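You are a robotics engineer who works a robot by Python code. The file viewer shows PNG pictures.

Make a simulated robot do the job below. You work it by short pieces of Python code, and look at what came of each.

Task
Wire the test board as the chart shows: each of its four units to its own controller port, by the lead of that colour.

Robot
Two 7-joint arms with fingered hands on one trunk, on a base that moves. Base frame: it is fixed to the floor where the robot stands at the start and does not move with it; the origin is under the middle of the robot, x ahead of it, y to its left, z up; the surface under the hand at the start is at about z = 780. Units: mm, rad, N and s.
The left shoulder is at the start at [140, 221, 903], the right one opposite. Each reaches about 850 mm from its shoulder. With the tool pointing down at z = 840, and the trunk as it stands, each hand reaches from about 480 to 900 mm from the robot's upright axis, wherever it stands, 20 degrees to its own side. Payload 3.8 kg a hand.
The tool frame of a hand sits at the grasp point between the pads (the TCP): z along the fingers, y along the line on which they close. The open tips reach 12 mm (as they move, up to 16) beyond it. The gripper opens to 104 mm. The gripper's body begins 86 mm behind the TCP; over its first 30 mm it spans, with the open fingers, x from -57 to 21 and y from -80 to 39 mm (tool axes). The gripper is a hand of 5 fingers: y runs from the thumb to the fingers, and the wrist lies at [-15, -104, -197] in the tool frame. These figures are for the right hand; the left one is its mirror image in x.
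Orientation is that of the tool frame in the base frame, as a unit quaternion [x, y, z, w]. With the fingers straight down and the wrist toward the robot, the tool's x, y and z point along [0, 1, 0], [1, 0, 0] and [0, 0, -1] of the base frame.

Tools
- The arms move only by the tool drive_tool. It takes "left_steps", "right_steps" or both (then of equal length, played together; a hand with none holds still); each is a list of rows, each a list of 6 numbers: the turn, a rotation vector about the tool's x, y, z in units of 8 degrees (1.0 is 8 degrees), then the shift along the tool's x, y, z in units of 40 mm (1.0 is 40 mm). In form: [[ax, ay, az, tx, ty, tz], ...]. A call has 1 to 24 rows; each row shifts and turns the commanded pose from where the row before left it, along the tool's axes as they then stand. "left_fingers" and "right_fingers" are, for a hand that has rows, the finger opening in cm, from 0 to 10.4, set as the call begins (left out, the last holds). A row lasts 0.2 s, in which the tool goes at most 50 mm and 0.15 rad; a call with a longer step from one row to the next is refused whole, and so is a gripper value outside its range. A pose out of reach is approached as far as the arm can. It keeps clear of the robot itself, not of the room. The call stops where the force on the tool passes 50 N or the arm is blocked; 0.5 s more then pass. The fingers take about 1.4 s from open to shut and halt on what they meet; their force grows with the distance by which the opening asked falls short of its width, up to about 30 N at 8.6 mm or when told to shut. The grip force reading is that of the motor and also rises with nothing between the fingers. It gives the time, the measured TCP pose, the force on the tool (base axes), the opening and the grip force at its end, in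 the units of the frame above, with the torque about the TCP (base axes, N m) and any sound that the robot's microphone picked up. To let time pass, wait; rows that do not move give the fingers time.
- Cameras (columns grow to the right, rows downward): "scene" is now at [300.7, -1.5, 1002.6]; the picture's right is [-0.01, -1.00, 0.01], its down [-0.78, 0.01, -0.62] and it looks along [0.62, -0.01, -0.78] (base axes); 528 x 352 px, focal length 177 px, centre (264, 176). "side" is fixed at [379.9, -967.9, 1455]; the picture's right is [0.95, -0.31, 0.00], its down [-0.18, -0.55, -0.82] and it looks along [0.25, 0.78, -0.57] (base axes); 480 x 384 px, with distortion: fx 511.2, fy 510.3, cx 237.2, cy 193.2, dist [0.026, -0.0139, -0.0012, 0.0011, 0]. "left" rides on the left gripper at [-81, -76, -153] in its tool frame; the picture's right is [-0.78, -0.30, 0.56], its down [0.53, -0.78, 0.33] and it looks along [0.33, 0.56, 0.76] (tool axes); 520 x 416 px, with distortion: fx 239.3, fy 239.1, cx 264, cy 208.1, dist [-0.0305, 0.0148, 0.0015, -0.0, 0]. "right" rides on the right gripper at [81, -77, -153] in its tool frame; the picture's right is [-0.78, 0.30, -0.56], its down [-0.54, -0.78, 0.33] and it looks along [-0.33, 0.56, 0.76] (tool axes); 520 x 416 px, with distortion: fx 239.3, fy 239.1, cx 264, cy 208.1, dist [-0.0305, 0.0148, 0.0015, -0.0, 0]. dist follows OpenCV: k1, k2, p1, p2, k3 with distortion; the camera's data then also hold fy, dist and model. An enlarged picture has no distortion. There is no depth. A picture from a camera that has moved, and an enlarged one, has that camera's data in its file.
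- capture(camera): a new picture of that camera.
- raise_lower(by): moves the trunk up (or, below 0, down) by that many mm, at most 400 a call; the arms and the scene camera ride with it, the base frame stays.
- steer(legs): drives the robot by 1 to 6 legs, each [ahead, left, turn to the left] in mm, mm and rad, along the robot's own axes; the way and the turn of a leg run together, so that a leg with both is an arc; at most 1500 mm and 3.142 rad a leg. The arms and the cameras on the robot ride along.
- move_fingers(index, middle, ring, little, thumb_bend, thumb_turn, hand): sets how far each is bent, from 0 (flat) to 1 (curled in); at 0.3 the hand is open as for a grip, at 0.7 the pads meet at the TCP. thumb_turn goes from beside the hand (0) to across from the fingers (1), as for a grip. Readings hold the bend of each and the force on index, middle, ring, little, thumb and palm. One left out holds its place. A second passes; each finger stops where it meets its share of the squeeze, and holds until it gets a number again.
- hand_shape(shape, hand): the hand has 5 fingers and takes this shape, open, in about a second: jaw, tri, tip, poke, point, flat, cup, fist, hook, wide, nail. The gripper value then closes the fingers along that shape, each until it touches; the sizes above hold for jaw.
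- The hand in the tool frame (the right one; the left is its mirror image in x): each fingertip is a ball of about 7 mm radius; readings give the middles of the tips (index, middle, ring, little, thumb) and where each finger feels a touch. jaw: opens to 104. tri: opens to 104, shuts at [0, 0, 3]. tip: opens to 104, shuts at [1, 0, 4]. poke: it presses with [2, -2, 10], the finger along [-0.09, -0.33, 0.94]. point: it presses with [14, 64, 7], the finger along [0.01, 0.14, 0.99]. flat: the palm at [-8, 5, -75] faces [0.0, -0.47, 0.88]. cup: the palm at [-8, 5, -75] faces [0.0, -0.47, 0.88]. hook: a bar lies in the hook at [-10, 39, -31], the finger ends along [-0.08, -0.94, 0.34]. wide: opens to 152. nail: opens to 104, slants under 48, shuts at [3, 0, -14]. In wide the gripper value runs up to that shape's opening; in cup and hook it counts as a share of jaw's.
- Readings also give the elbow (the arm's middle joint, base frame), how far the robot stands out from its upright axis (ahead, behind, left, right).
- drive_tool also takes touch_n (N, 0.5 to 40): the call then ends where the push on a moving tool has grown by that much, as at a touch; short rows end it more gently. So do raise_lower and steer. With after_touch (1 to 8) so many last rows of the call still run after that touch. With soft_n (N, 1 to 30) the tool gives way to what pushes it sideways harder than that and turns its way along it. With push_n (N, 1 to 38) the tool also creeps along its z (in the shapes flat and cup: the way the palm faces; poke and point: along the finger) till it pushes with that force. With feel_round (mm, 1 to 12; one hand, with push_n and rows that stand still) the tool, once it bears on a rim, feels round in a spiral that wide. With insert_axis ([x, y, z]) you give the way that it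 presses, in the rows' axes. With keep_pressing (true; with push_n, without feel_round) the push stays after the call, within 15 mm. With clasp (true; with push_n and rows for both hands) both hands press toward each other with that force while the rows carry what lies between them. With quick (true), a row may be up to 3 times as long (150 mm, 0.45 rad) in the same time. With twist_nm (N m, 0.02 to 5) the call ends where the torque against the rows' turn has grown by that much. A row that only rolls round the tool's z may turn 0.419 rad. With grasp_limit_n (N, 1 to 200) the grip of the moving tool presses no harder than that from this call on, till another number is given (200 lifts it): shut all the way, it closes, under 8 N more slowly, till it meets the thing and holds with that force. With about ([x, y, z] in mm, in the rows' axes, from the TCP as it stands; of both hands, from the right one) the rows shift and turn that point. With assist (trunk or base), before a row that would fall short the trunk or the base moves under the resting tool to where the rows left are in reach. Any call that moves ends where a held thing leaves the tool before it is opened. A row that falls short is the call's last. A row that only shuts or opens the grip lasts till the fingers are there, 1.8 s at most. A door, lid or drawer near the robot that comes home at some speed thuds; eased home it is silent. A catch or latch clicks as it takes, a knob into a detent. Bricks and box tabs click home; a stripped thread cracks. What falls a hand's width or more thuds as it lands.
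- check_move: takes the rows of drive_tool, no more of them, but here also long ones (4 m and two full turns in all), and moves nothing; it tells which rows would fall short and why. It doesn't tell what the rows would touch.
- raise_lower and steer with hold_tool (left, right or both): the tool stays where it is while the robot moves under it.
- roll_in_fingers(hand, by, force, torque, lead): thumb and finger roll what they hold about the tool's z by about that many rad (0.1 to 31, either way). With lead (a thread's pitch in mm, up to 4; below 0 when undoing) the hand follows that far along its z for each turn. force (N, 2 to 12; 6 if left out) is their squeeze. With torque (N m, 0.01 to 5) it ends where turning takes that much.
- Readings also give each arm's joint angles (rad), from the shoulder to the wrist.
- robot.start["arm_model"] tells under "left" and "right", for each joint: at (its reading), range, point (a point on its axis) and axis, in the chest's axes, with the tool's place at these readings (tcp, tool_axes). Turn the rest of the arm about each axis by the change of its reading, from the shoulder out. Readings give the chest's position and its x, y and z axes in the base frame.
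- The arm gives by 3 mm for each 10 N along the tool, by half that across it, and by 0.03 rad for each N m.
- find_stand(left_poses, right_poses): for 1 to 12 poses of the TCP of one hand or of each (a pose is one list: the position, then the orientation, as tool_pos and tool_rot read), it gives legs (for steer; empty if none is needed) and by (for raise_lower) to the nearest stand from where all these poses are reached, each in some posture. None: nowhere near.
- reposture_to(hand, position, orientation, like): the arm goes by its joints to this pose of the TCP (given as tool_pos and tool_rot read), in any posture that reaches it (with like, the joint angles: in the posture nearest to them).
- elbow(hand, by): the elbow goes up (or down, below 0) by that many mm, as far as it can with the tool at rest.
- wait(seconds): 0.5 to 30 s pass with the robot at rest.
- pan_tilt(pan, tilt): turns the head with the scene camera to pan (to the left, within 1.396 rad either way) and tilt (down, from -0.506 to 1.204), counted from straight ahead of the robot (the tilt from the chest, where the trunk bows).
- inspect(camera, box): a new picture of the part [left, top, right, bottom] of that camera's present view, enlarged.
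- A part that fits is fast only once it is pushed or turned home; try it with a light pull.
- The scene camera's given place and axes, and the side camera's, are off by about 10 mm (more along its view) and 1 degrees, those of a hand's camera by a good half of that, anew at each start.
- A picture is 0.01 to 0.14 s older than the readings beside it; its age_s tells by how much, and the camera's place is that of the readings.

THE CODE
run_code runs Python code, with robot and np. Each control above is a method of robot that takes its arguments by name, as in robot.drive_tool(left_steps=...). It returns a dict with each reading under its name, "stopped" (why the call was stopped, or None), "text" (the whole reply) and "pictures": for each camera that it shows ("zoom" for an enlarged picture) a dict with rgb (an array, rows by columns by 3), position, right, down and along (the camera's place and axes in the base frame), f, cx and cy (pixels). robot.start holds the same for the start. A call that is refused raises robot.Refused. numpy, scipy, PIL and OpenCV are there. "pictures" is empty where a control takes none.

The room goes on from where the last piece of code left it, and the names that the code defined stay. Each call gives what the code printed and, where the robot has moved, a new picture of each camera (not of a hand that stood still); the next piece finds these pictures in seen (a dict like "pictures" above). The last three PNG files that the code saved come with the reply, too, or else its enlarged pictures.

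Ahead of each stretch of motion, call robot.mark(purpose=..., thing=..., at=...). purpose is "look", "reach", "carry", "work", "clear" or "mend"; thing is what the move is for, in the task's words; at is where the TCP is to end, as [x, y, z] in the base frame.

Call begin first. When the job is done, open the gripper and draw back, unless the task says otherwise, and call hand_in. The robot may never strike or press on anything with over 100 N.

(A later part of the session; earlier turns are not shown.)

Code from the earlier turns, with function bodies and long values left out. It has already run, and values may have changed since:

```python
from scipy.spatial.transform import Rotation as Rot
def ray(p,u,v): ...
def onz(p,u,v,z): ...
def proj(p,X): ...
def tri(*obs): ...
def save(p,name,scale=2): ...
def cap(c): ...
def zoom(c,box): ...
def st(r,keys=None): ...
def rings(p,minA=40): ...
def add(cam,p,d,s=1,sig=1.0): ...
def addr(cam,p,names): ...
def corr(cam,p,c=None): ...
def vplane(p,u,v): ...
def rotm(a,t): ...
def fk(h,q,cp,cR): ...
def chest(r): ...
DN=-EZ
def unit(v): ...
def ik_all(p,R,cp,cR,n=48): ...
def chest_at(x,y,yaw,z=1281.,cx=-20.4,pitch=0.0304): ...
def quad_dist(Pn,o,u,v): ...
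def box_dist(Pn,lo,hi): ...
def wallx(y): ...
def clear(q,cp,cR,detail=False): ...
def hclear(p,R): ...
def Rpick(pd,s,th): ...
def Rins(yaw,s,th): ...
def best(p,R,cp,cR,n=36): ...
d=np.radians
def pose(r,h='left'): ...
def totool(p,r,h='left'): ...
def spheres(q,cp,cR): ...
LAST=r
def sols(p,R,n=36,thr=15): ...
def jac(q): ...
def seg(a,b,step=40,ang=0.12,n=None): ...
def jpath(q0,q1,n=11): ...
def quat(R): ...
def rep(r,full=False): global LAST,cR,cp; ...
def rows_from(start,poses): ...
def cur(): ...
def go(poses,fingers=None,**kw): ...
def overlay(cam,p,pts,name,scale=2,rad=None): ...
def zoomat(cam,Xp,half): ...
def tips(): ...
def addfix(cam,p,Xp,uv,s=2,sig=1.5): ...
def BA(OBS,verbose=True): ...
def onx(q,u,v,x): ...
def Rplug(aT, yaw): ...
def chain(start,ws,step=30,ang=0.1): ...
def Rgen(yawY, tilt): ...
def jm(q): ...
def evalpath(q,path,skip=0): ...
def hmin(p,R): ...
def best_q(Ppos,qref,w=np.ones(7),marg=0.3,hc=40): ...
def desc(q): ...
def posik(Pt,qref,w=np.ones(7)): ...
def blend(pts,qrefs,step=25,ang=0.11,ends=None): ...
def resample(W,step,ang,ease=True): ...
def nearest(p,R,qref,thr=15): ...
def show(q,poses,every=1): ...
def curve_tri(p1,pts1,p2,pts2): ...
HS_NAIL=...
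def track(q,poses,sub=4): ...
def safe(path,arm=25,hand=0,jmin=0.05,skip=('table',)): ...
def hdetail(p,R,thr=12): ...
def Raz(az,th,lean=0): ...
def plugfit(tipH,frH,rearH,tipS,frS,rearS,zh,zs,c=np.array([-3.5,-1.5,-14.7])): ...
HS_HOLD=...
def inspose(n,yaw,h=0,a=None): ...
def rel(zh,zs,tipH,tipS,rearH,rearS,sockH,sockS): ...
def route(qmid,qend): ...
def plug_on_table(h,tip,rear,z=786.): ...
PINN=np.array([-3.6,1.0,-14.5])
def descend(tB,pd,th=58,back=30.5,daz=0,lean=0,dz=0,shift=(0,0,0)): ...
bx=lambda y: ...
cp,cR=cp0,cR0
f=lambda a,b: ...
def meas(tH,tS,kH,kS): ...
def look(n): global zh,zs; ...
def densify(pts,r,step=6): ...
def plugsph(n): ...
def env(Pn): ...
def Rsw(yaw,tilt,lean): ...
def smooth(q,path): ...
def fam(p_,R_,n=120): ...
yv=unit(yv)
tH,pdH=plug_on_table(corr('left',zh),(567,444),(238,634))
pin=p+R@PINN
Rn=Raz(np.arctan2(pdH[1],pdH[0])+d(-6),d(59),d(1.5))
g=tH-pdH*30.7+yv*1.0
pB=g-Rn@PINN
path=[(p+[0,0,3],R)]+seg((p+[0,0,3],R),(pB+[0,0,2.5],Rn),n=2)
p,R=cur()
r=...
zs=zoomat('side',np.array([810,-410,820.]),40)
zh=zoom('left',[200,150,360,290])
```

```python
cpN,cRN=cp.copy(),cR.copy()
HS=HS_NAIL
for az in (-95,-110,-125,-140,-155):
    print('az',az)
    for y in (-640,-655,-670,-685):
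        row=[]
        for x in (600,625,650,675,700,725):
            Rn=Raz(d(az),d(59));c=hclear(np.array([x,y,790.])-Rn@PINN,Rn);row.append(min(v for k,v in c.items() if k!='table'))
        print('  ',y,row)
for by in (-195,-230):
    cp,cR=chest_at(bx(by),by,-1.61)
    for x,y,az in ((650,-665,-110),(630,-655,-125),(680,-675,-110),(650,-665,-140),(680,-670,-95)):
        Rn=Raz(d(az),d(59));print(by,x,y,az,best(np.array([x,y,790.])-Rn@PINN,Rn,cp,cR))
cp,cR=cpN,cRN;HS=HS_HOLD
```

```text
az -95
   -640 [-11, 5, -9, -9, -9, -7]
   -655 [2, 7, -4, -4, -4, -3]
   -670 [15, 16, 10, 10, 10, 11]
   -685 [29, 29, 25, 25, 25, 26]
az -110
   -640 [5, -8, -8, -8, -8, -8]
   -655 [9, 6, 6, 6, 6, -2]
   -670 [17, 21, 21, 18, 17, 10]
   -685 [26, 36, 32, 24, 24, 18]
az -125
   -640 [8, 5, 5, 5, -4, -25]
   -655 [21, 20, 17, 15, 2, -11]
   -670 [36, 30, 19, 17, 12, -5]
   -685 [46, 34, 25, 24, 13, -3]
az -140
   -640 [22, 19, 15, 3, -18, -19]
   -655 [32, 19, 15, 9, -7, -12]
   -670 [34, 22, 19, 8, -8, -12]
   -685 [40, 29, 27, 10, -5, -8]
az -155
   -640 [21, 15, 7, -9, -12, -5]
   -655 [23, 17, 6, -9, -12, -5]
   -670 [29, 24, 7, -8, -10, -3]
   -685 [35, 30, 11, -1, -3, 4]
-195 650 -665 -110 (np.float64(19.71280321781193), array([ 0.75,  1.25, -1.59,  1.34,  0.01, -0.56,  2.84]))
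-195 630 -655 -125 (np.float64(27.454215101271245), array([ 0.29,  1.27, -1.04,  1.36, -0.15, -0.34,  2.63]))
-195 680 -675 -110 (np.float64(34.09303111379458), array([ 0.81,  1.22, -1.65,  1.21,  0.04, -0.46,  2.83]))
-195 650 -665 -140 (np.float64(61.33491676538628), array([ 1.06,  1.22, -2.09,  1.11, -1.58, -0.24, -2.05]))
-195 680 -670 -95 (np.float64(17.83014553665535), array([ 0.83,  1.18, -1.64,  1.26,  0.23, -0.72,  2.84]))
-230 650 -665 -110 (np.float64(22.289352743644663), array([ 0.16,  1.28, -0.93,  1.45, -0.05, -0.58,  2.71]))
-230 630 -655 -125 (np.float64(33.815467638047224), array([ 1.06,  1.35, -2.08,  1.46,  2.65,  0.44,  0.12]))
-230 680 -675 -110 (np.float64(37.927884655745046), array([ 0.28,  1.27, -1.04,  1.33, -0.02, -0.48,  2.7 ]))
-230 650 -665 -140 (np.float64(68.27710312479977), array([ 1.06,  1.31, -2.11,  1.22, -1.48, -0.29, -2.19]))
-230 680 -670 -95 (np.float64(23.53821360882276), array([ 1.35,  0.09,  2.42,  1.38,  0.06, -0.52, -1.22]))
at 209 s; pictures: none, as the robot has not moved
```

```python
aT=unit(np.array([-0.87,-0.05,0.49]))
p,R=cur();q=np.array(LAST['left_joint angles'])
sh=np.array([bx(-199.5)-bx(-49.5),-150,0])
for az,th in ((-115,35),(-125,35),(-125,20),(-135,30)):
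    Rh=Raz(d(az),d(th))
    path=resample([(p,R)]+chain((p,R),[([802,-425,880],R),([785,-490,1040],R@Rot.from_rotvec(Rot.from_matrix(R.T@Rh).as_rotvec()*0.55).as_matrix()),([772,-540,1178],Rh)],step=10),24,0.1)
    print(az,th,len(path));qs=show(q,path,4)
```

```text
-115 35 19
0 [ 810. -410.  814.] [-0.61  1.19  0.09  1.18  0.73 -0.19  1.67] el [ 611.  -49. 1178.] chart 57 hand wall 13 pin -111 1 err 0.0
4 [ 800. -432.  897.] [-1.05  1.23  0.61  1.42  0.84 -0.33  1.63] el [ 621.  -29. 1222.] chart 97 hand wall 21 pin -111 3 err 0.0
8 [ 791. -466.  981.] [-1.15  1.19  0.9   1.52  1.08 -0.4   1.4 ] el [ 620.  -16. 1231.] chart 121 hand wall 25 pin -113 10 err 0.0
12 [ 783. -499. 1066.] [-1.13  1.19  1.07  1.56  1.25 -0.49  1.26] el [ 621.  -17. 1234.] wall 120 hand wall 29 pin -115 16 err 0.0
16 [ 775. -530. 1151.] [-1.07  1.23  1.2   1.54  1.37 -0.58  1.2 ] el [ 624.  -31. 1239.] wall 117 hand wall 32 pin -117 23 err 0.0
18 [ 772. -540. 1178.] [-1.04  1.26  1.23  1.53  1.4  -0.6   1.19] el [ 626.  -38. 1242.] wall 116 hand wall 34 pin -118 25 err 0.0
-125 35 19
0 [ 810. -410.  814.] [-0.61  1.19  0.09  1.18  0.73 -0.19  1.67] el [ 611.  -49. 1178.] chart 57 hand wall 13 pin -111 1 err 0.0
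4 [ 800. -432.  897.] [-1.08  1.24  0.62  1.42  0.87 -0.31  1.61] el [ 622.  -31. 1224.] chart 100 hand wall 20 pin -112 3 err 0.0
8 [ 791. -466.  981.] [-1.15  1.2   0.9   1.48  1.3  -0.38  1.16] el [ 621.  -19. 1232.] wall 113 hand wall 20 pin -116 10 err 0.0
12 [ 783. -499. 1066.] [-1.08  1.2   1.05  1.47  1.57 -0.51  0.89] el [ 622.  -24. 1232.] wall 102 hand wall 21 pin -121 16 err 0.0
16 [ 775. -530. 1151.] [-0.98  1.27  1.14  1.4   1.74 -0.63  0.75] el [ 626.  -44. 1237.] wall 90 hand wall 21 pin -126 23 err 0.0
18 [ 772. -540. 1178.] [-0.94  1.3   1.16  1.37  1.79 -0.66  0.72] el [ 627.  -53. 1242.] wall 86 hand wall 22 pin -128 25 err 0.0
-125 20 19
0 [ 810. -410.  814.] [-0.61  1.19  0.09  1.18  0.73 -0.19  1.67] el [ 611.  -49. 1178.] chart 57 hand wall 13 pin -111 1 err 0.0
4 [ 800. -432.  897.] [-1.08  1.24  0.61  1.41  0.87 -0.29  1.61] el [ 622.  -30. 1224.] chart 99 hand wall 20 pin -112 3 err 0.0
8 [ 791. -466.  981.] [-1.14  1.18  0.86  1.45  1.48 -0.29  1.02] el [ 619.  -15. 1228.] wall 108 hand wall 19 pin -116 15 err 0.0
12 [ 783. -499. 1066.] [-0.95  1.14  0.94  1.44  1.82 -0.42  0.68] el [ 616.  -17. 1211.] wall 95 hand wall 19 pin -121 26 err 0.0
16 [ 775. -530. 1151.] [-0.76  1.17  0.95  1.37  2.02 -0.53  0.53] el [ 618.  -37. 1205.] wall 82 hand wall 21 pin -126 37 err 0.0
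18 [ 772. -540. 1178.] [-0.7   1.2   0.94  1.34  2.08 -0.56  0.5 ] el [ 620.  -47. 1207.] wall 78 hand wall 21 pin -128 40 err 0.0
-135 30 19
0 [ 810. -410.  814.] [-0.61  1.19  0.09  1.18  0.73 -0.19  1.67] el [ 611.  -49. 1178.] chart 57 hand wall 13 pin -111 1 err 0.0
4 [ 800. -432.  897.] [-1.1   1.25  0.63  1.41  0.9  -0.29  1.59] el [ 623.  -32. 1228.] chart 102 hand wall 19 pin -112 3 err 0.0
8 [ 791. -466.  981.] [-1.11  1.2   0.87  1.42  1.59 -0.37  0.85] el [ 621.  -21. 1228.] wall 101 hand wall 15 pin -120 11 err 0.0
12 [ 783. -499. 1066.] [-0.92  1.2   0.94  1.35  1.88 -0.57  0.51] el [ 621.  -33. 1219.] wall 80 hand wall 13 pin -127 20 err 0.0
16 [ 775. -530. 1151.] [-0.75  1.3   0.95  1.21  2.11 -0.74  0.33] el [ 626.  -64. 1230.] wall 58 hand wall 11 pin -135 28 err 0.0
18 [ 772. -540. 1178.] [-0.7   1.35  0.92  1.15  2.2  -0.79  0.28] el [ 628.  -76. 1239.] wall 52 hand wall 11 pin -138 30 err 0.0
at 209 s; pictures: none, as the robot has not moved
```

```python
def pinang(R_):
    a=R_@aT;return int(np.degrees(np.arctan2(a[1],a[0]))),int(np.degrees(np.arcsin(a[2])))
Ph=np.array([772,-540,1178.])
for az,th,ln in ((-115,35,0),(-115,59,0),(-115,45,20),(-130,45,20),(-115,45,40),(-100,59,20)):
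    Rh=Raz(d(az),d(th),d(ln));print(az,th,ln,'y',Rh[:,1].round(2),hclear(Ph,Rh)['wall'])
    o=[(qq[0]+qq[2],c,qq) for c,qq in sols(Ph,Rh,80) if qq[5]<0 and qq[2]<0.3 and qq[0]<1.2]
    o.sort(key=lambda x:x[0])
    for s_,c,qq in o[::max(1,len(o)//4)]: print('    ',int(c),qq,fk('left',qq,cp,cR)[2][3].round())
```

```text
-115 35 0 y [ 0.91 -0.42  0.  ] 34
     132 [-0.47  2.54 -0.92  1.53 -1.34 -0.66 -0.97] [ 517. -210. 1472.]
     127 [-0.25  2.39 -0.84  1.53 -1.54 -0.46 -1.01] [ 549. -159. 1467.]
     123 [ 0.    2.24 -0.81  1.53 -1.85 -0.26 -0.94] [ 579. -113. 1444.]
     119 [ 0.4   2.04 -0.87  1.53  2.8  -0.11  0.41] [ 609.  -66. 1393.]
     117 [ 0.88  1.91 -1.1   1.53  1.82 -0.27  1.16] [ 623.  -43. 1339.]
-115 59 0 y [ 0.91 -0.42  0.  ] 39
     151 [-0.33  2.53 -0.74  1.45 -2.65 -0.27 -0.04] [ 517. -185. 1487.]
     142 [-0.    2.23 -0.57  1.45  2.15 -0.37  1.06] [ 577. -118. 1445.]
     138 [ 0.22  2.04 -0.53  1.45  1.76 -0.56  1.22] [ 605.  -92. 1402.]
     135 [ 0.54  1.85 -0.61  1.45  1.5  -0.75  1.24] [ 623.  -79. 1349.]
-115 45 20 y [ 0.85 -0.4  -0.34] 25
     99 [-0.61  2.54 -0.93  1.2  -2.06 -0.83 -0.07] [ 515. -236. 1453.]
     95 [-0.44  2.42 -0.79  1.2  -2.44 -0.7   0.08] [ 541. -197. 1455.]
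     87 [-0.03  2.08 -0.53  1.2   2.77 -0.64  0.68] [ 598. -122. 1410.]
     84 [ 0.19  1.92 -0.48  1.2   2.33 -0.73  0.9 ] [ 616. -102. 1371.]
     83 [ 0.55  1.76 -0.57  1.2   1.98 -0.87  1.03] [ 627.  -93. 1326.]
-130 45 20 y [ 0.72 -0.6  -0.34] 7
     65 [-1.12  2.56 -1.31  0.91 -1.4  -1.4  -0.21] [ 513. -296. 1367.]
     61 [-0.76  2.41 -0.9   0.91 -2.07 -1.11 -0.17] [ 542. -243. 1411.]
     54 [-0.44  2.17 -0.51  0.91 -2.85 -0.93  0.1 ] [ 583. -180. 1404.]
     47 [ 0.98  1.49 -0.67  0.91  1.84 -1.2   0.64] [ 625. -137. 1277.]
     50 [ 0.7   1.18  0.25  0.91  1.2  -1.49  0.62] [ 606. -177. 1216.]
-115 45 40 y [ 0.69 -0.32 -0.64] -5
     53 [-1.14  2.47 -1.29  0.71 -1.56 -1.48  0.31] [ 532. -284. 1356.]
     50 [-0.87  2.37 -0.88  0.71 -2.17 -1.28  0.38] [ 551. -249. 1386.]
     45 [-0.65  2.19 -0.47  0.71 -2.83 -1.16  0.55] [ 578. -207. 1387.]
     39 [ 1.08  1.29 -0.39  0.71  1.44 -1.52  0.99] [ 611. -182. 1260.]
     43 [ 1.04  1.07  0.24  0.71  0.84 -1.7   0.9 ] [ 590. -218. 1233.]
-100 59 20 y [ 0.93 -0.16 -0.34] 33
     130 [-0.48  2.54 -0.74  1.22 -2.86 -0.65  0.6 ] [ 512. -217. 1471.]
     118 [-0.1   2.1  -0.33  1.22  2.19 -0.81  1.25] [ 592. -135. 1415.]
     113 [ 0.07  1.77 -0.05  1.22  1.65 -1.09  1.38] [ 622. -117. 1340.]
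     113 [ 0.49  1.39  0.03  1.22  1.14 -1.42  1.32] [ 622. -140. 1248.]
at 209 s; pictures: none, as the robot has not moved
```

```python
import time
rng=np.random.default_rng(1)
PW=[np.array(v,float) for v in ([803,-420,865],[790,-455,960],[778,-500,1070],[765,-540,1178])]
def mk(par):
    ws=[(P_,Raz(d(a),d(t),d(l))) for P_,(a,t,l) in zip(PW,par)]
    return resample([(p,R)]+chain((p,R),ws,step=12),24,0.1)
res=[];t0=time.time()
while time.time()-t0<60:
    a1=rng.uniform(-125,-100);t1=rng.uniform(40,65);l1=rng.uniform(-12,8)
    a4=rng.uniform(-140,-100);t4=rng.uniform(15,55);l4=rng.uniform(-35,20)
    f=rng.uniform(0.3,0.8);g_=(1+f)/2
    par=[(a1,t1,l1)]+[(a1+(a4-a1)*u,t1+(t4-t1)*u,l1+(l4-l1)*u) for u in(f*0.7,g_,1)]
    path=mk(par)
    if min(min(hclear(*w).values()) for w in path[::2])<8: continue
    m,qs=smooth(q,path)
    res.append((round(qs[-1][0]+qs[-1][2],2),round(m,2),round(min(jm(x) for x in qs),2),np.round(par).tolist(),qs[-1]))
print(len(res));res.sort(key=lambda x:x[0])
for x in res[:14]: print(x)
```

```text
477
(np.float64(-1.04), np.float64(0.46), np.float64(0.35), [[-114.0, 59.0, 8.0], [-117.0, 41.0, 7.0], [-119.0, 26.0, 6.0], [-119.0, 18.0, 6.0]], array([-0.18,  2.21, -0.85,  1.45,  1.54,  0.67,  2.26]))
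(np.float64(-0.88), np.float64(0.4), np.float64(0.13), [[-117.0, 63.0, 6.0], [-112.0, 57.0, 6.0], [-106.0, 49.0, 5.0], [-101.0, 43.0, 4.0]], array([-0.14,  2.44, -0.73,  1.63,  2.1 ,  0.02,  1.69]))
(np.float64(-0.82), np.float64(0.81), np.float64(0.4), [[-115.0, 57.0, 7.0], [-116.0, 40.0, -3.0], [-117.0, 24.0, -12.0], [-118.0, 15.0, -18.0]], array([ 0.11,  2.  , -0.93,  1.51,  1.78,  0.74,  1.49]))
(np.float64(-0.26), np.float64(0.84), np.float64(0.0), [[-120.0, 53.0, -10.0], [-118.0, 42.0, 2.0], [-117.0, 35.0, 10.0], [-117.0, 32.0, 13.0]], array([-1.15,  1.49,  0.89,  1.05, -0.07,  0.49,  3.  ]))
(np.float64(-0.23), np.float64(1.43), np.float64(0.0), [[-116.0, 53.0, 4.0], [-114.0, 51.0, 4.0], [-110.0, 46.0, 4.0], [-107.0, 42.0, 4.0]], array([-1.15,  1.38,  0.92,  1.32, -0.25,  0.07,  3.  ]))
(np.float64(-0.22), np.float64(1.33), np.float64(0.0), [[-122.0, 58.0, -8.0], [-123.0, 47.0, -1.0], [-124.0, 33.0, 6.0], [-124.0, 24.0, 11.0]], array([-1.15,  1.47,  0.93,  1.04, -0.06,  0.6 ,  3.  ]))
(np.float64(-0.21), np.float64(1.2), np.float64(0.0), [[-118.0, 54.0, 2.0], [-114.0, 47.0, 4.0], [-110.0, 39.0, 7.0], [-108.0, 35.0, 9.0]], array([-1.15,  1.34,  0.94,  1.37, -0.15,  0.07,  3.  ]))
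(np.float64(-0.2), np.float64(0.6), np.float64(0.0), [[-108.0, 42.0, 0.0], [-112.0, 32.0, 7.0], [-117.0, 23.0, 13.0], [-119.0, 17.0, 17.0]], array([-1.15,  1.35,  0.95,  1.28,  0.08,  0.35,  3.  ]))
(np.float64(-0.19), np.float64(1.36), np.float64(0.0), [[-110.0, 47.0, 5.0], [-113.0, 44.0, 5.0], [-117.0, 39.0, 6.0], [-120.0, 35.0, 6.0]], array([-1.15,  1.46,  0.96,  1.08, -0.24,  0.49,  3.  ]))
(np.float64(-0.19), np.float64(0.13), np.float64(0.0), [[-117.0, 44.0, -3.0], [-125.0, 36.0, -13.0], [-133.0, 28.0, -25.0], [-138.0, 23.0, -31.0]], array([-1.15,  1.38,  0.96,  1.14,  0.4 ,  0.7 ,  2.04]))
(np.float64(-0.18), np.float64(1.2), np.float64(0.0), [[-115.0, 52.0, 6.0], [-118.0, 43.0, 7.0], [-123.0, 28.0, 9.0], [-127.0, 16.0, 10.0]], array([-1.15,  1.41,  0.96,  1.12, -0.  ,  0.59,  3.  ]))
(np.float64(-0.17), np.float64(0.14), np.float64(0.25), [[-102.0, 57.0, 2.0], [-119.0, 34.0, -16.0], [-130.0, 20.0, -28.0], [-133.0, 16.0, -31.0]], array([-0.91,  1.35,  0.74,  1.14,  0.47,  0.72,  2.01]))
(np.float64(-0.17), np.float64(1.28), np.float64(0.0), [[-113.0, 44.0, -7.0], [-115.0, 40.0, 4.0], [-118.0, 36.0, 14.0], [-119.0, 34.0, 19.0]], array([-1.15,  1.42,  0.98,  1.14, -0.08,  0.5 ,  3.  ]))
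(np.float64(-0.15), np.float64(0.55), np.float64(0.0), [[-115.0, 44.0, 2.0], [-113.0, 37.0, 5.0], [-110.0, 27.0, 9.0], [-109.0, 21.0, 11.0]], array([-1.15,  1.25,  1.  ,  1.53, -0.01, -0.03,  3.  ]))
at 209 s; pictures: none, as the robot has not moved
```

```python
def swivel(q,by,n=400):
    q=np.array(q,float);p0,R0,_=fk('left',q,cp,cR);z0=fk('left',q,cp,cR)[2][3][2];out=[q.copy()]
    for _ in range(n):
        _,_,J=jac(q);nv=np.linalg.svd(J)[2][-1]
        dz=fk('left',q+1e-3*nv,cp,cR)[2][3][2]-fk('left',q,cp,cR)[2][3][2]
        q2=q+0.02*nv*np.sign(dz*by);q2=track(q2,[(p0,R0)],1)[-1]
        if jm(q2)<0.02 and jm(q2)<jm(q): break
        q=q2;out.append(q.copy())
        if abs(fk('left',q,cp,cR)[2][3][2]-z0)>=abs(by): break
    return out
Rh=Raz(d(-120),d(35))
lift1=resample([(p,R)]+chain((p,R),[([802,-425,880],R),([785,-490,1040],R@Rot.from_rotvec(Rot.from_matrix(R.T@Rh).as_rotvec()*0.55).as_matrix()),([772,-540,1178],Rh)],step=10),24,0.1)
qh=track(q,lift1)[-1];print(qh)
cp,cR=cpN+sh,cRN
for az,th,ln in ((-135,35,0),(-135,35,-20),(-135,50,0),(-150,35,0),(-120,35,0),(-135,20,0),(-135,35,20)):
    RL=Raz(d(az),d(th),d(ln));pa=chain((lift1[-1][0]+sh,Rh),[([605,-707,1180],RL)],step=20)
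    qL=track(qh,pa)[-1];o=swivel(qL,230)
    print(az,th,ln,qL,fk('left',qL,cp,cR)[2][3].round(),'->',o[-1],fk('left',o[-1],cp,cR)[2][3].round(),len(o))
cp,cR=cpN,cRN
```

```text
[-1.01  1.27  1.2   1.45  1.61 -0.62  0.94]
Traceback (most recent call last):
  File "code151", line 17, in <module>
    qL=track(qh,pa)[-1];o=swivel(qL,230)
                          ~~~~~~^^^^^^^^
  File "code151", line 2, in swivel
    q=np.array(q,float);p0,R0,_=fk('left',q,cp,cR);z0=fk('left',q,cp,cR)[2][3][2];out=[q.copy()]
                        ^^^^^^^
ValueError: too many values to unpack (expected 3)
at 209 s; pictures: none, as the robot has not moved
```

```python
cp,cR=cpN,cRN
def elb(q): return fk('left',q,cp,cR)[2][3]
def swivel(q,by,n=400):
    q=np.array(q,float);p0,R0=fk('left',q,cp,cR)[:2];z0=elb(q)[2];out=[q.copy()]
    for _ in range(n):
        J=jac(q)[2];nv=np.linalg.svd(J)[2][-1]
        dz=elb(q+1e-3*nv)[2]-elb(q)[2]
        q2=q+0.03*nv*np.sign(dz*by);q2=track(q2,[(p0,R0)],1)[-1]
        if jm(q2)<0.02 and jm(q2)<jm(q): break
        q=q2;out.append(q.copy())
        if abs(elb(q)[2]-z0)>=abs(by): break
    return out
cp,cR=cpN+sh,cRN
for az,th,ln in ((-135,35,0),(-135,35,-20),(-135,50,0),(-150,35,0),(-120,35,0),(-135,20,0),(-135,35,20)):
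    RL=Raz(d(az),d(th),d(ln));pa=chain((lift1[-1][0]+sh,Rh),[([605,-707,1180],RL)],step=20)
    qL=track(qh,pa)[-1];o=swivel(qL,230)
    print(az,th,ln,qL,elb(qL).round(),'->',o[-1],elb(o[-1]).round(),len(o))
cp,cR=cpN,cRN
```

```text
-135 35 0 [-1.04  1.25  1.19  1.82  1.52 -0.61  1.09] [ 620. -187. 1240.] -> [-1.11  1.26  1.24  1.82  1.54 -0.59  1.09] [ 620. -187. 1246.] 4
-135 35 -20 [-1.01  1.15  1.08  1.93  1.12 -0.31  1.17] [ 612. -164. 1221.] -> [-1.12  1.17  1.15  1.93  1.09 -0.27  1.24] [ 614. -164. 1234.] 6
-135 50 0 [-1.07  1.35  1.29  1.81  1.36 -0.87  1.15] [ 624. -212. 1258.] -> [-1.11  1.36  1.33  1.81  1.36 -0.86  1.15] [ 624. -212. 1260.] 3
-150 35 0 [-0.9   1.33  1.07  1.59  2.04 -0.75  0.48] [ 622. -213. 1244.] -> [-1.13  1.36  1.24  1.59  2.12 -0.7   0.44] [ 624. -212. 1258.] 11
-120 35 0 [-1.06  1.23  1.2   1.99  0.95 -0.71  1.75] [ 618. -181. 1239.] -> [-1.13  1.24  1.25  1.99  0.95 -0.69  1.77] [ 619. -180. 1245.] 4
-135 20 0 [-0.93  1.17  1.02  1.8   1.83 -0.39  0.86] [ 613. -174. 1216.] -> [-1.12  1.21  1.14  1.8   1.95 -0.33  0.8 ] [ 617. -173. 1237.] 10
-135 35 20 [-1.02  1.38  1.22  1.62  1.79 -0.9   1.11] [ 624. -221. 1258.] -> [-1.13  1.39  1.31  1.62  1.81 -0.89  1.11] [ 625. -220. 1264.] 6
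at 209 s; pictures: none, as the robot has not moved
```

```python
def jcheck(q0,q1,n=12):
    for t in np.linspace(0,1,n+1):
        qq=q0+(q1-q0)*t;P_,R_=fk('left',qq,cp,cR)[:2];c=hclear(P_,R_);k=min(c,key=c.get)
        print('  ',P_.round(),pinang(R_),'hand',k,c[k],'wall',c['wall'],'arm',int(clear(qq,cp,cR)),'el',elb(qq).round())
pre=chain((p,R),[([800,-416,850],R)],step=16);q0=track(q,pre)[-1];print(q0,hclear(*pre[-1]))
for P1,ang in (([780,-450,960],(-116,50,0)),([775,-480,1030],(-118,42,0))):
    R1=Raz(*[d(v) for v in ang])
    for c,qq in sorted([(c,qq) for c,qq in sols(P1,R1,100) if qq[5]>0 and qq[4]>0 and qq[6]>0 and -1.6<qq[0]+qq[2]<-0.5],key=lambda x:x[1][0]+x[1][2])[::3]:
        print(qq,elb(qq).round())
```

```text
[-0.84  1.2   0.36  1.34  0.7  -0.28  1.7 ] {'chart': 116, 'gusset': 128, 'wall': 23, 'table': 76, 'board': 40, 'parts': 45, 'chart2': 403, 'scanner': 475, 'yellow': 33}
[-0.8   2.24 -0.76  1.52  2.07  0.68  1.58] [ 574. -223. 1376.]
[-0.64  2.14 -0.77  1.52  2.01  0.57  1.48] [ 590. -191. 1377.]
[-0.44  2.04 -0.81  1.52  1.95  0.46  1.38] [ 604. -158. 1373.]
[-0.19  1.95 -0.91  1.52  1.91  0.34  1.27] [ 615. -126. 1362.]
[ 0.16  1.88 -1.1   1.52  1.9   0.23  1.13] [ 623.  -95. 1345.]
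[ 0.62  1.83 -1.42  1.52  2.03  0.11  0.85] [ 628.  -67. 1323.]
[-0.74  2.35 -0.86  1.53  1.99  0.81  1.82] [ 554. -232. 1404.]
[-0.58  2.26 -0.85  1.53  1.9   0.69  1.75] [ 572. -201. 1408.]
[-0.41  2.17 -0.86  1.53  1.8   0.58  1.69] [ 587. -168. 1405.]
[-0.21  2.08 -0.9   1.53  1.7   0.45  1.65] [ 601. -136. 1396.]
[ 0.03  2.   -0.99  1.53  1.57  0.33  1.63] [ 612. -105. 1380.]
[ 0.35  1.93 -1.15  1.53  1.39  0.21  1.67] [ 620.  -77. 1359.]
[ 0.74  1.89 -1.39  1.53  0.91  0.09  2.01] [ 625.  -52. 1333.]
at 209 s; pictures: none, as the robot has not moved
```

```python
qa=np.array([0.03,2.0,-0.99,1.53,1.57,0.33,1.63]);qb=np.array([-0.19,1.95,-0.91,1.52,1.91,0.34,1.27])
jcheck(q0,qa);print();jcheck(q0,qb);print();jcheck(q,qb)
```

```text
[ 800. -416.  850.] (-111, 1) hand wall 22 wall 22 arm 71 el [ 615.  -33. 1198.]
   [ 765. -449.  853.] (-115, 4) hand parts 22 wall 48 arm 73 el [ 619.  -51. 1204.]
   [ 736. -474.  859.] (-119, 6) hand parts 19 wall 71 arm 74 el [ 623.  -68. 1213.]
   [ 711. -493.  868.] (-122, 8) hand parts 16 wall 90 arm 76 el [ 625.  -83. 1224.]
   [ 693. -507.  878.] (-125, 10) hand parts 21 wall 103 arm 78 el [ 627.  -96. 1237.]
   [ 682. -516.  890.] (-127, 11) hand parts 31 wall 112 arm 82 el [ 628. -107. 1252.]
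   [ 678. -521.  903.] (-128, 12) hand parts 40 wall 114 arm 87 el [ 628. -115. 1268.]
   [ 680. -522.  918.] (-128, 13) hand parts 52 wall 111 arm 94 el [ 628. -121. 1286.]
   [ 689. -521.  935.] (-128, 14) hand parts 68 wall 103 arm 105 el [ 626. -123. 1304.]
   [ 704. -516.  955.] (-127, 15) hand parts 88 wall 90 arm 119 el [ 624. -123. 1324.]
   [ 724. -507.  977.] (-126, 15) hand wall 73 wall 73 arm 135 el [ 621. -120. 1343.]
   [ 748. -495. 1001.] (-123, 16) hand wall 53 wall 53 arm 124 el [ 617. -114. 1362.]
   [ 776. -478. 1028.] (-120, 18) hand wall 30 wall 30 arm 114 el [ 612. -106. 1380.]

   [ 800. -416.  850.] (-111, 1) hand wall 22 wall 22 arm 71 el [ 615.  -33. 1198.]
   [ 766. -441.  848.] (-115, 3) hand parts 23 wall 48 arm 72 el [ 619.  -49. 1204.]
   [ 736. -460.  848.] (-119, 5) hand parts 10 wall 71 arm 72 el [ 622.  -64. 1212.]
   [ 712. -473.  851.] (-122, 7) hand parts 3 wall 90 arm 72 el [ 625.  -78. 1222.]
   [ 694. -482.  855.] (-124, 8) hand parts 3 wall 104 arm 73 el [ 627.  -90. 1233.]
   [ 683. -488.  860.] (-126, 9) hand parts 8 wall 112 arm 74 el [ 628. -101. 1246.]
   [ 678. -490.  867.] (-127, 10) hand parts 14 wall 116 arm 77 el [ 628. -111. 1260.]
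   [ 681. -489.  876.] (-127, 10) hand parts 22 wall 113 arm 83 el [ 628. -118. 1275.]
   [ 689. -486.  887.] (-127, 10) hand parts 34 wall 105 arm 89 el [ 627. -124. 1291.]
   [ 704. -481.  900.] (-126, 10) hand parts 47 wall 93 arm 98 el [ 625. -127. 1308.]
   [ 725. -473.  917.] (-124, 10) hand parts 66 wall 75 arm 110 el [ 623. -129. 1326.]
   [ 751. -462.  936.] (-121, 10) hand wall 54 wall 54 arm 124 el [ 620. -129. 1344.]
   [ 781. -448.  959.] (-118, 10) hand wall 31 wall 31 arm 122 el [ 616. -126. 1362.]

   [ 811. -409.  804.] (-111, 1) hand wall 12 wall 12 arm 51 el [ 608.  -52. 1171.]
   [ 790. -433.  816.] (-115, 3) hand board 5 wall 27 arm 62 el [ 614.  -64. 1183.]
   [ 770. -452.  827.] (-118, 5) hand parts 7 wall 40 arm 70 el [ 618.  -75. 1196.]
   [ 754. -466.  838.] (-121, 6) hand parts 2 wall 52 arm 78 el [ 622.  -85. 1210.]
   [ 741. -476.  849.] (-123, 8) hand parts 15 wall 62 arm 84 el [ 625.  -94. 1225.]
   [ 731. -482.  860.] (-124, 9) hand parts 18 wall 69 arm 90 el [ 627. -102. 1240.]
   [ 726. -485.  871.] (-125, 9) hand parts 24 wall 73 arm 95 el [ 628. -109. 1257.]
   [ 725. -485.  883.] (-125, 10) hand parts 32 wall 74 arm 100 el [ 628. -115. 1273.]
   [ 728. -482.  896.] (-125, 10) hand parts 44 wall 71 arm 107 el [ 628. -119. 1290.]
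   [ 736. -477.  909.] (-124, 10) hand parts 59 wall 65 arm 113 el [ 626. -123. 1308.]
   [ 747. -470.  924.] (-123, 10) hand wall 56 wall 56 arm 120 el [ 624. -125. 1326.]
   [ 762. -460.  940.] (-121, 10) hand wall 45 wall 45 arm 126 el [ 620. -126. 1344.]
   [ 781. -448.  959.] (-118, 10) hand wall 31 wall 31 arm 122 el [ 616. -126. 1362.]
at 209 s; pictures: none, as the robot has not moved
```

```python
qq=track(np.array([0.31,1.31,-1.29,0.87,1.09,0.2,1.7]),chain(fk('left',np.array([0.31,1.31,-1.29,0.87,1.09,0.2,1.7]),cp,cR)[:2],[fk('left',np.array([-0.37,1.14,-0.16,1.02,0.76,-0.11,1.61]),cp,cR)[:2]],step=2,ang=0.05))[-1];print('model of the earlier flip',qq)
res=[];t0=time.time()
while time.time()-t0<50:
    W1=(np.array([rng.uniform(798,812),rng.uniform(-425,-408),rng.uniform(812,850)]),Raz(d(rng.uniform(-130,-108)),d(rng.uniform(45,68)),d(rng.uniform(-20,10))))
    ang=(rng.uniform(-130,-108),rng.uniform(35,60),rng.uniform(-20,10))
    W2=(np.array([792,-445,920.]),Raz(*[d(v) for v in ang]))
    path=chain((p,R),[W1,W2],step=16,ang=0.07)
    if min(min(v for k,v in hclear(*w).items()) for w in path)<7: continue
    m,qs=smooth(q,path)
    res.append((round(qs[-1][0]+qs[-1][2],2),round(m,2),round(min(jm(x) for x in qs),2),W1,W2,qs[-1],np.round(ang)))
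print(len(res));good=[x for x in res if x[0]<-0.7 and x[2]>0.2];good.sort(key=lambda x:x[1]);print(len(good))
def angs(R_):
    y=R_[:,1];return round(np.degrees(np.arctan2(y[1],y[0]))-90),round(np.degrees(np.arcsin(-R_[2,2]))),round(np.degrees(np.arcsin(-y[2])))
for x in good[:14]: print(x[:3],x[3][0].round(),angs(x[3][1]),x[6],x[5])
```

```text
model of the earlier flip [ 0.12  1.36 -1.08  1.02  2.2   0.16  0.64]
708
38
(np.float64(-1.16), np.float64(0.16), np.float64(0.53)) [ 800. -422.  822.] (-116, 45, 4) [-122.   37.    6.] [-0.62  1.71 -0.54  1.15  1.25  0.6   1.97]
(np.float64(-1.24), np.float64(0.22), np.float64(0.45)) [ 802. -414.  832.] (-125, 63, 0) [-109.   36.   10.] [-0.59  1.82 -0.66  1.34  1.78  0.54  1.74]
(np.float64(-1.23), np.float64(0.23), np.float64(0.49)) [ 799. -422.  818.] (-116, 46, 4) [-116.   58.    6.] [-0.61  1.97 -0.62  1.35  1.5   0.27  1.78]
(np.float64(-1.22), np.float64(0.23), np.float64(0.24)) [ 803. -410.  846.] (-121, 65, 5) [-109.   40.    5.] [-0.52  1.83 -0.7   1.38  1.9   0.51  1.53]
(np.float64(-1.07), np.float64(0.25), np.float64(0.55)) [ 798. -410.  843.] (-121, 56, 7) [-128.   50.   -1.] [-0.32  1.74 -0.76  1.22  1.15  0.45  1.77]
(np.float64(-1.23), np.float64(0.26), np.float64(0.48)) [ 798. -421.  835.] (-114, 44, 9) [-110.   51.    9.] [-0.58  1.94 -0.65  1.38  1.7   0.31  1.73]
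(np.float64(-1.01), np.float64(0.27), np.float64(0.34)) [ 801. -408.  815.] (-118, 58, 4) [-125.   60.   10.] [-0.41  1.81 -0.59  1.21  0.3   0.3   2.66]
(np.float64(-1.34), np.float64(0.27), np.float64(0.27)) [ 802. -412.  831.] (-115, 45, 6) [-117.   49.    5.] [-0.73  1.96 -0.62  1.33  1.7   0.49  1.71]
(np.float64(-1.28), np.float64(0.3), np.float64(0.33)) [ 806. -419.  832.] (-112, 53, 6) [-129.   48.   -5.] [-0.74  1.82 -0.54  1.22  1.52  0.65  1.56]
(np.float64(-1.3), np.float64(0.3), np.float64(0.37)) [ 800. -425.  828.] (-118, 48, 4) [-126.   51.  -15.] [-0.71  1.84 -0.59  1.35  1.92  0.72  1.09]
(np.float64(-0.98), np.float64(0.37), np.float64(0.6)) [ 804. -420.  815.] (-112, 50, 8) [-124.   60.    5.] [-0.22  1.8  -0.76  1.29  0.59  0.19  2.31]
(np.float64(-1.19), np.float64(0.37), np.float64(0.6)) [ 806. -414.  819.] (-111, 51, 9) [-108.   40.   -1.] [-0.45  1.81 -0.73  1.44  2.12  0.56  1.21]
(np.float64(-1.11), np.float64(0.38), np.float64(0.6)) [ 799. -409.  813.] (-126, 64, 4) [-121.   36.   -9.] [-0.16  1.63 -0.95  1.23  1.59  0.69  1.42]
(np.float64(-1.27), np.float64(0.38), np.float64(0.45)) [ 802. -418.  837.] (-112, 50, 9) [-120.   53.   -5.] [-0.61  1.92 -0.66  1.41  1.98  0.5   1.2 ]
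at 209 s; pictures: none, as the robot has not moved
```

```python
x=good[0];path=chain((p,R),[x[3],x[4]],step=16,ang=0.07);show(q,path,1)
r=go(path,fingers=0,grasp_limit_n=17)
save(zoom('left',[200,150,360,290]),'/tmp/a.png');save(cap('side'),'/tmp/b.png')
```

```text
0 [ 809. -412.  809.] [-0.55  1.24 -0.07  1.12  0.84 -0.04  1.67] el [ 614.  -61. 1183.] chart 63 hand wall 11 pin -113 5 err 0.0
1 [ 806. -415.  813.] [-0.5   1.3  -0.23  1.08  0.91  0.09  1.73] el [ 618.  -72. 1194.] chart 73 hand wall 10 pin -114 8 err 0.0
2 [ 803. -418.  817.] [-0.41  1.34 -0.39  1.04  0.89  0.21  1.84] el [ 619.  -81. 1198.] chart 76 hand wall 9 pin -116 12 err 0.0
3 [ 800. -422.  822.] [-0.33  1.34 -0.5   0.99  0.82  0.31  1.94] el [ 618.  -85. 1195.] chart 73 hand wall 9 pin -117 15 err 0.0
4 [ 799. -425.  836.] [-0.38  1.38 -0.47  1.02  0.86  0.33  1.95] el [ 621.  -86. 1207.] chart 86 hand wall 9 pin -118 16 err 0.0
5 [ 798. -428.  850.] [-0.44  1.42 -0.45  1.05  0.91  0.36  1.95] el [ 624.  -89. 1220.] wall 88 hand wall 9 pin -119 17 err 0.0
6 [ 797. -432.  864.] [-0.5   1.47 -0.44  1.08  0.97  0.4   1.95] el [ 627.  -93. 1233.] wall 85 hand wall 9 pin -119 18 err 0.0
7 [ 796. -435.  878.] [-0.55  1.53 -0.43  1.1   1.05  0.44  1.95] el [ 628.  -99. 1246.] wall 82 hand wall 8 pin -120 19 err 0.0
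8 [ 794. -438.  892.] [-0.6   1.59 -0.45  1.12  1.13  0.5   1.94] el [ 629. -108. 1260.] wall 79 hand wall 8 pin -121 21 err 0.0
9 [ 793. -442.  906.] [-0.62  1.65 -0.49  1.13  1.2   0.55  1.95] el [ 628. -117. 1274.] wall 77 hand wall 8 pin -122 22 err 0.0
10 [ 792. -445.  920.] [-0.62  1.71 -0.54  1.15  1.25  0.6   1.97] el [ 627. -125. 1285.] wall 75 hand wall 8 pin -122 23 err 0.0
t 211.6 stop None | p [ 791.6 -446.5  920.7] F [0.5, 0.1, -0.9] w 6.1 g 7.8 ff [6.0, 0.0, 0.0, 0.1, 6.1, 0.1]
   q [-0.58  1.69 -0.55  1.14  1.21  0.59  1.98] el [626.4, -121.7, 1283.7] wall 74 hand wall 8 chest [ 117.8  -26.9 1282.5]
    {"left joints allow a turn about the tool's z of": [0.698, -0.698]}
at 212 s; pictures: scene, left, side, a.png, b.png
```

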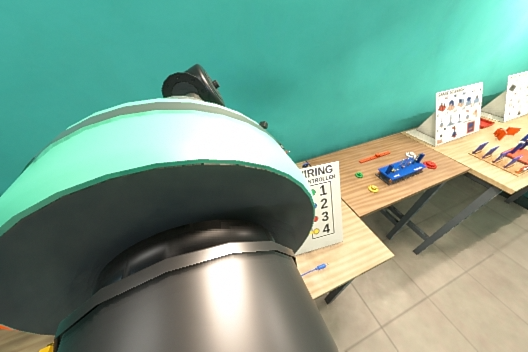

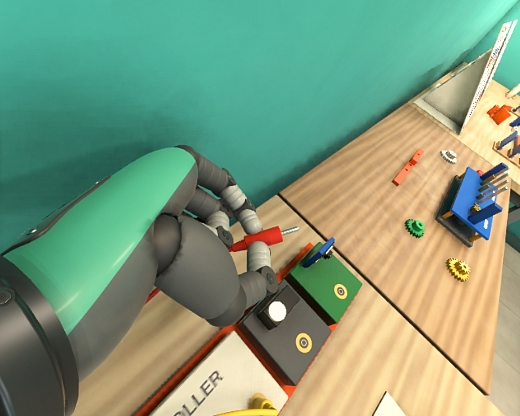

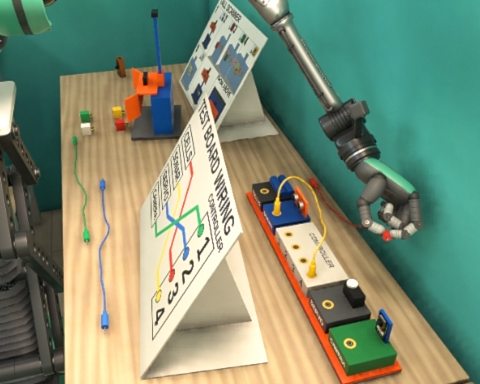

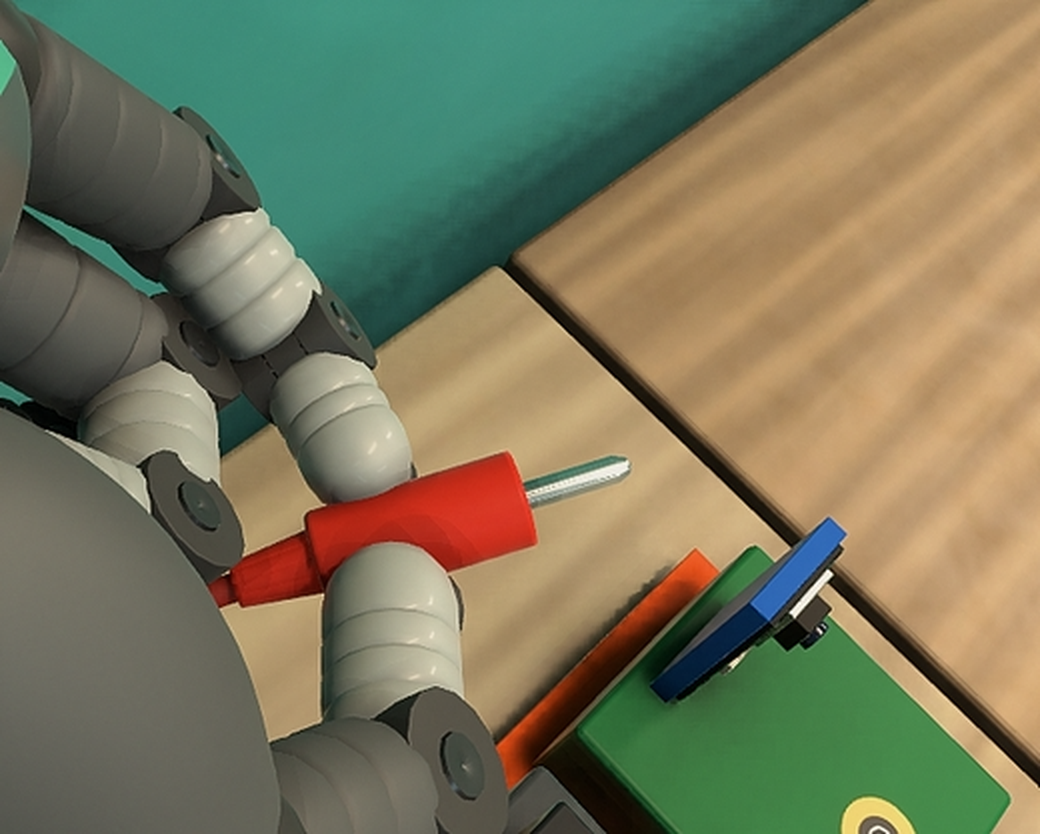

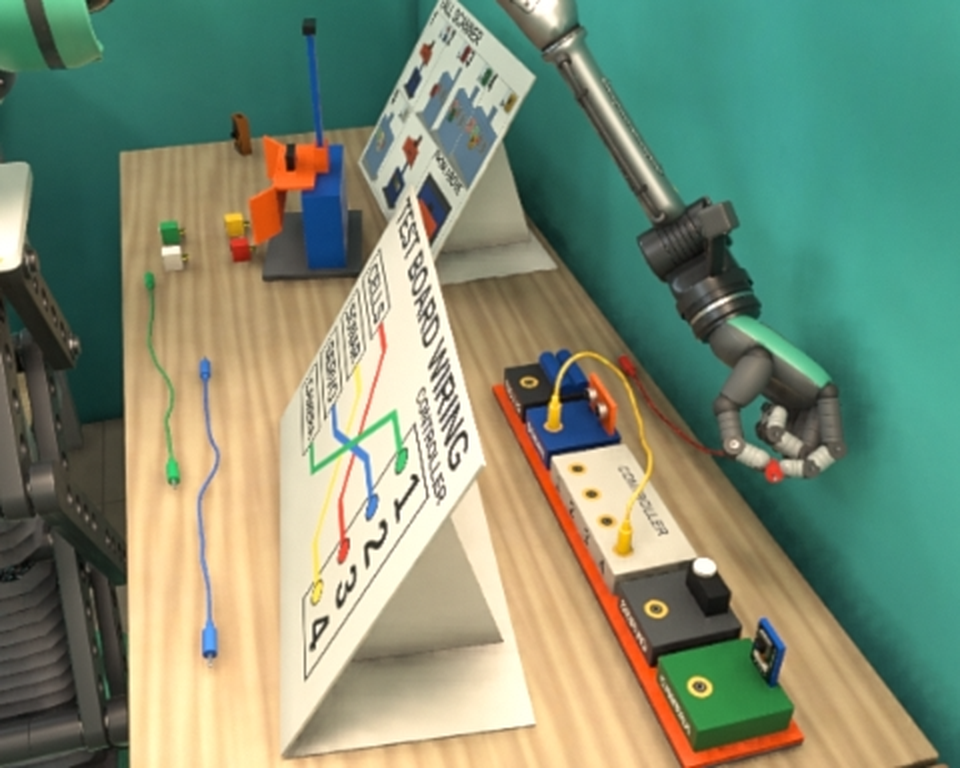

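```python
p,R=cur();q=np.array(LAST['left_joint angles']);cpN,cRN=cp.copy(),cR.copy()
tipT=np.array([-30,-2,2.]);aU=unit(np.array([-0.93,-0.02,0.366]))
for az,th,ln in ((-118,28,0),(-118,20,0),(-118,28,-12)):
    cp,cR=cpN,cRN
    Rh=Raz(d(az),d(th),d(ln))
    lift2=resample([(p,R)]+chain((p,R),[([768,-540,1176],Rh)],step=10),22,0.1)
    m,qs=smooth(q,lift2);print(az,th,ln,len(lift2),round(m,2),evalpath(q,lift2))
    cp,cR=cpN+sh,cRN
    for az2,th2,ln2 in ((-135,28,0),(-135,28,-15),(-145,35,-10)):
        RL=Raz(d(az2),d(th2),d(ln2));pa=chain((lift2[-1][0]+sh,Rh),[([605,-707,1176],RL)],step=20)
        m2,qs2=smooth(qs[-1],pa);qL=qs2[-1]
        pI,RI=inspose('p3',-47,24,aU);qI=track(posik(pI,np.array([0.04,1.64,-1.82,1.61,1.66,1.52,-1.26])),[(pI,RI)],10)[-1]
        path=blend([pa[-1][0],[642,-615,1115],[690,-520,1035],[715,-400,945],pI],[qL,None,0.55*qL+0.45*qI,None,qI],step=26,ang=0.11,ends=(RL,RI))
        print('   ',az2,th2,ln2,round(m2,2),qL,len(path),evalpath(qL,path))
cp,cR=cpN,cRN
```

```text
-118 28 0 14 0.08 {'jm': np.float64(0.26), 'arm': 76, 'hand': 9, 'err': np.float64(0.0), 'q': array([-0.23,  2.31, -0.85,  1.5 ,  1.62,  0.59,  2.09])}
    -135 28 0 0.05 [-0.16  2.42 -0.73  1.81  1.62  0.62  1.91] 25 {'jm': np.float64(0.16), 'arm': 33, 'hand': 11, 'err': np.float64(0.0), 'q': array([-0.08,  1.64, -1.72,  1.61,  1.66,  1.54, -1.27])}
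    -135 28 -15 0.11 [-0.11  2.33 -0.75  1.87  1.88  0.72  1.4 ] 24 {'jm': np.float64(0.22), 'arm': 33, 'hand': 0, 'err': np.float64(0.0), 'q': array([-0.31,  1.64, -1.5 ,  1.61,  1.68,  1.55, -1.27])}
    -145 35 -10 0.05 [-0.2   2.4  -0.73  1.73  1.5   0.71  1.78] 24 {'jm': np.float64(0.18), 'arm': 33, 'hand': 20, 'err': np.float64(0.0), 'q': array([-0.01,  1.64, -1.78,  1.61,  1.66,  1.53, -1.27])}
-118 20 0 14 0.08 {'jm': np.float64(0.34), 'arm': 76, 'hand': 9, 'err': np.float64(0.0), 'q': array([-0.2 ,  2.23, -0.85,  1.49,  1.7 ,  0.67,  2.03])}
    -135 28 0 0.05 [-0.18  2.43 -0.74  1.81  1.63  0.64  1.91] 25 {'jm': np.float64(0.14), 'arm': 33, 'hand': 11, 'err': np.float64(0.0), 'q': array([-0.11,  1.64, -1.69,  1.61,  1.67,  1.54, -1.27])}
    -135 28 -15 0.09 [-0.13  2.34 -0.75  1.87  1.89  0.74  1.4 ] 24 {'jm': np.float64(0.21), 'arm': 33, 'hand': 0, 'err': np.float64(0.0), 'q': array([-0.34,  1.64, -1.48,  1.61,  1.68,  1.55, -1.27])}
    -145 35 -10 0.04 [-0.22  2.41 -0.73  1.73  1.52  0.73  1.77] 24 {'jm': np.float64(0.16), 'arm': 33, 'hand': 19, 'err': np.float64(0.0), 'q': array([-0.05,  1.64, -1.74,  1.61,  1.66,  1.54, -1.27])}
-118 28 -12 14 0.1 {'jm': np.float64(0.32), 'arm': 76, 'hand': 9, 'err': np.float64(0.0), 'q': array([-0.16,  2.25, -0.85,  1.56,  1.89,  0.63,  1.61])}
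    -135 28 0 0.04 [-0.16  2.42 -0.73  1.81  1.62  0.62  1.91] 25 {'jm': np.float64(0.16), 'arm': 33, 'hand': 11, 'err': np.float64(0.0), 'q': array([-0.08,  1.64, -1.72,  1.61,  1.66,  1.54, -1.27])}
    -135 28 -15 0.05 [-0.12  2.33 -0.75  1.87  1.88  0.73  1.4 ] 24 {'jm': np.float64(0.22), 'arm': 33, 'hand': 0, 'err': np.float64(0.0), 'q': array([-0.32,  1.64, -1.49,  1.61,  1.68,  1.55, -1.27])}
    -145 35 -10 0.05 [-0.22  2.42 -0.73  1.73  1.52  0.73  1.77] 24 {'jm': np.float64(0.16), 'arm': 33, 'hand': 19, 'err': np.float64(0.0), 'q': array([-0.06,  1.64, -1.74,  1.61,  1.66,  1.54, -1.27])}
at 212 s; pictures: none, as the robot has not moved
```

```python
Rh=Raz(d(-118),d(28),d(-5))
lift2=resample([(p,R)]+chain((p,R),[([768,-540,1180],Rh)],step=10),20,0.1);safe(lift2,hand=7)
r=go(lift2)
save(zoom('left',[200,150,360,290]),'/tmp/a.png');save(cap('side'),'/tmp/b.png')
```

```text
check: rows 16 arm 76 hand 9 jm 0.27 err 0.0 q_end [-0.19  2.29 -0.85  1.53  1.73  0.59  1.89]
t 215.4 stop None | p [ 768.7 -539.4 1180.8] F [-0.1, 0.4, -0.3] w 6.8 g 7.4 ff [6.2, 0.1, 0.0, 0.0, 6.3, 0.0]
   q [-0.17  2.28 -0.85  1.53  1.71  0.57  1.9 ] el [571.3, -141.4, 1448.3] wall 118 hand wall 33 chest [ 118.9  -27.8 1284.1]
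    {"left joints allow a turn about the tool's z of": [1.222, -0.524]}
at 216 s; pictures: scene, left, side, a.png, b.png
```

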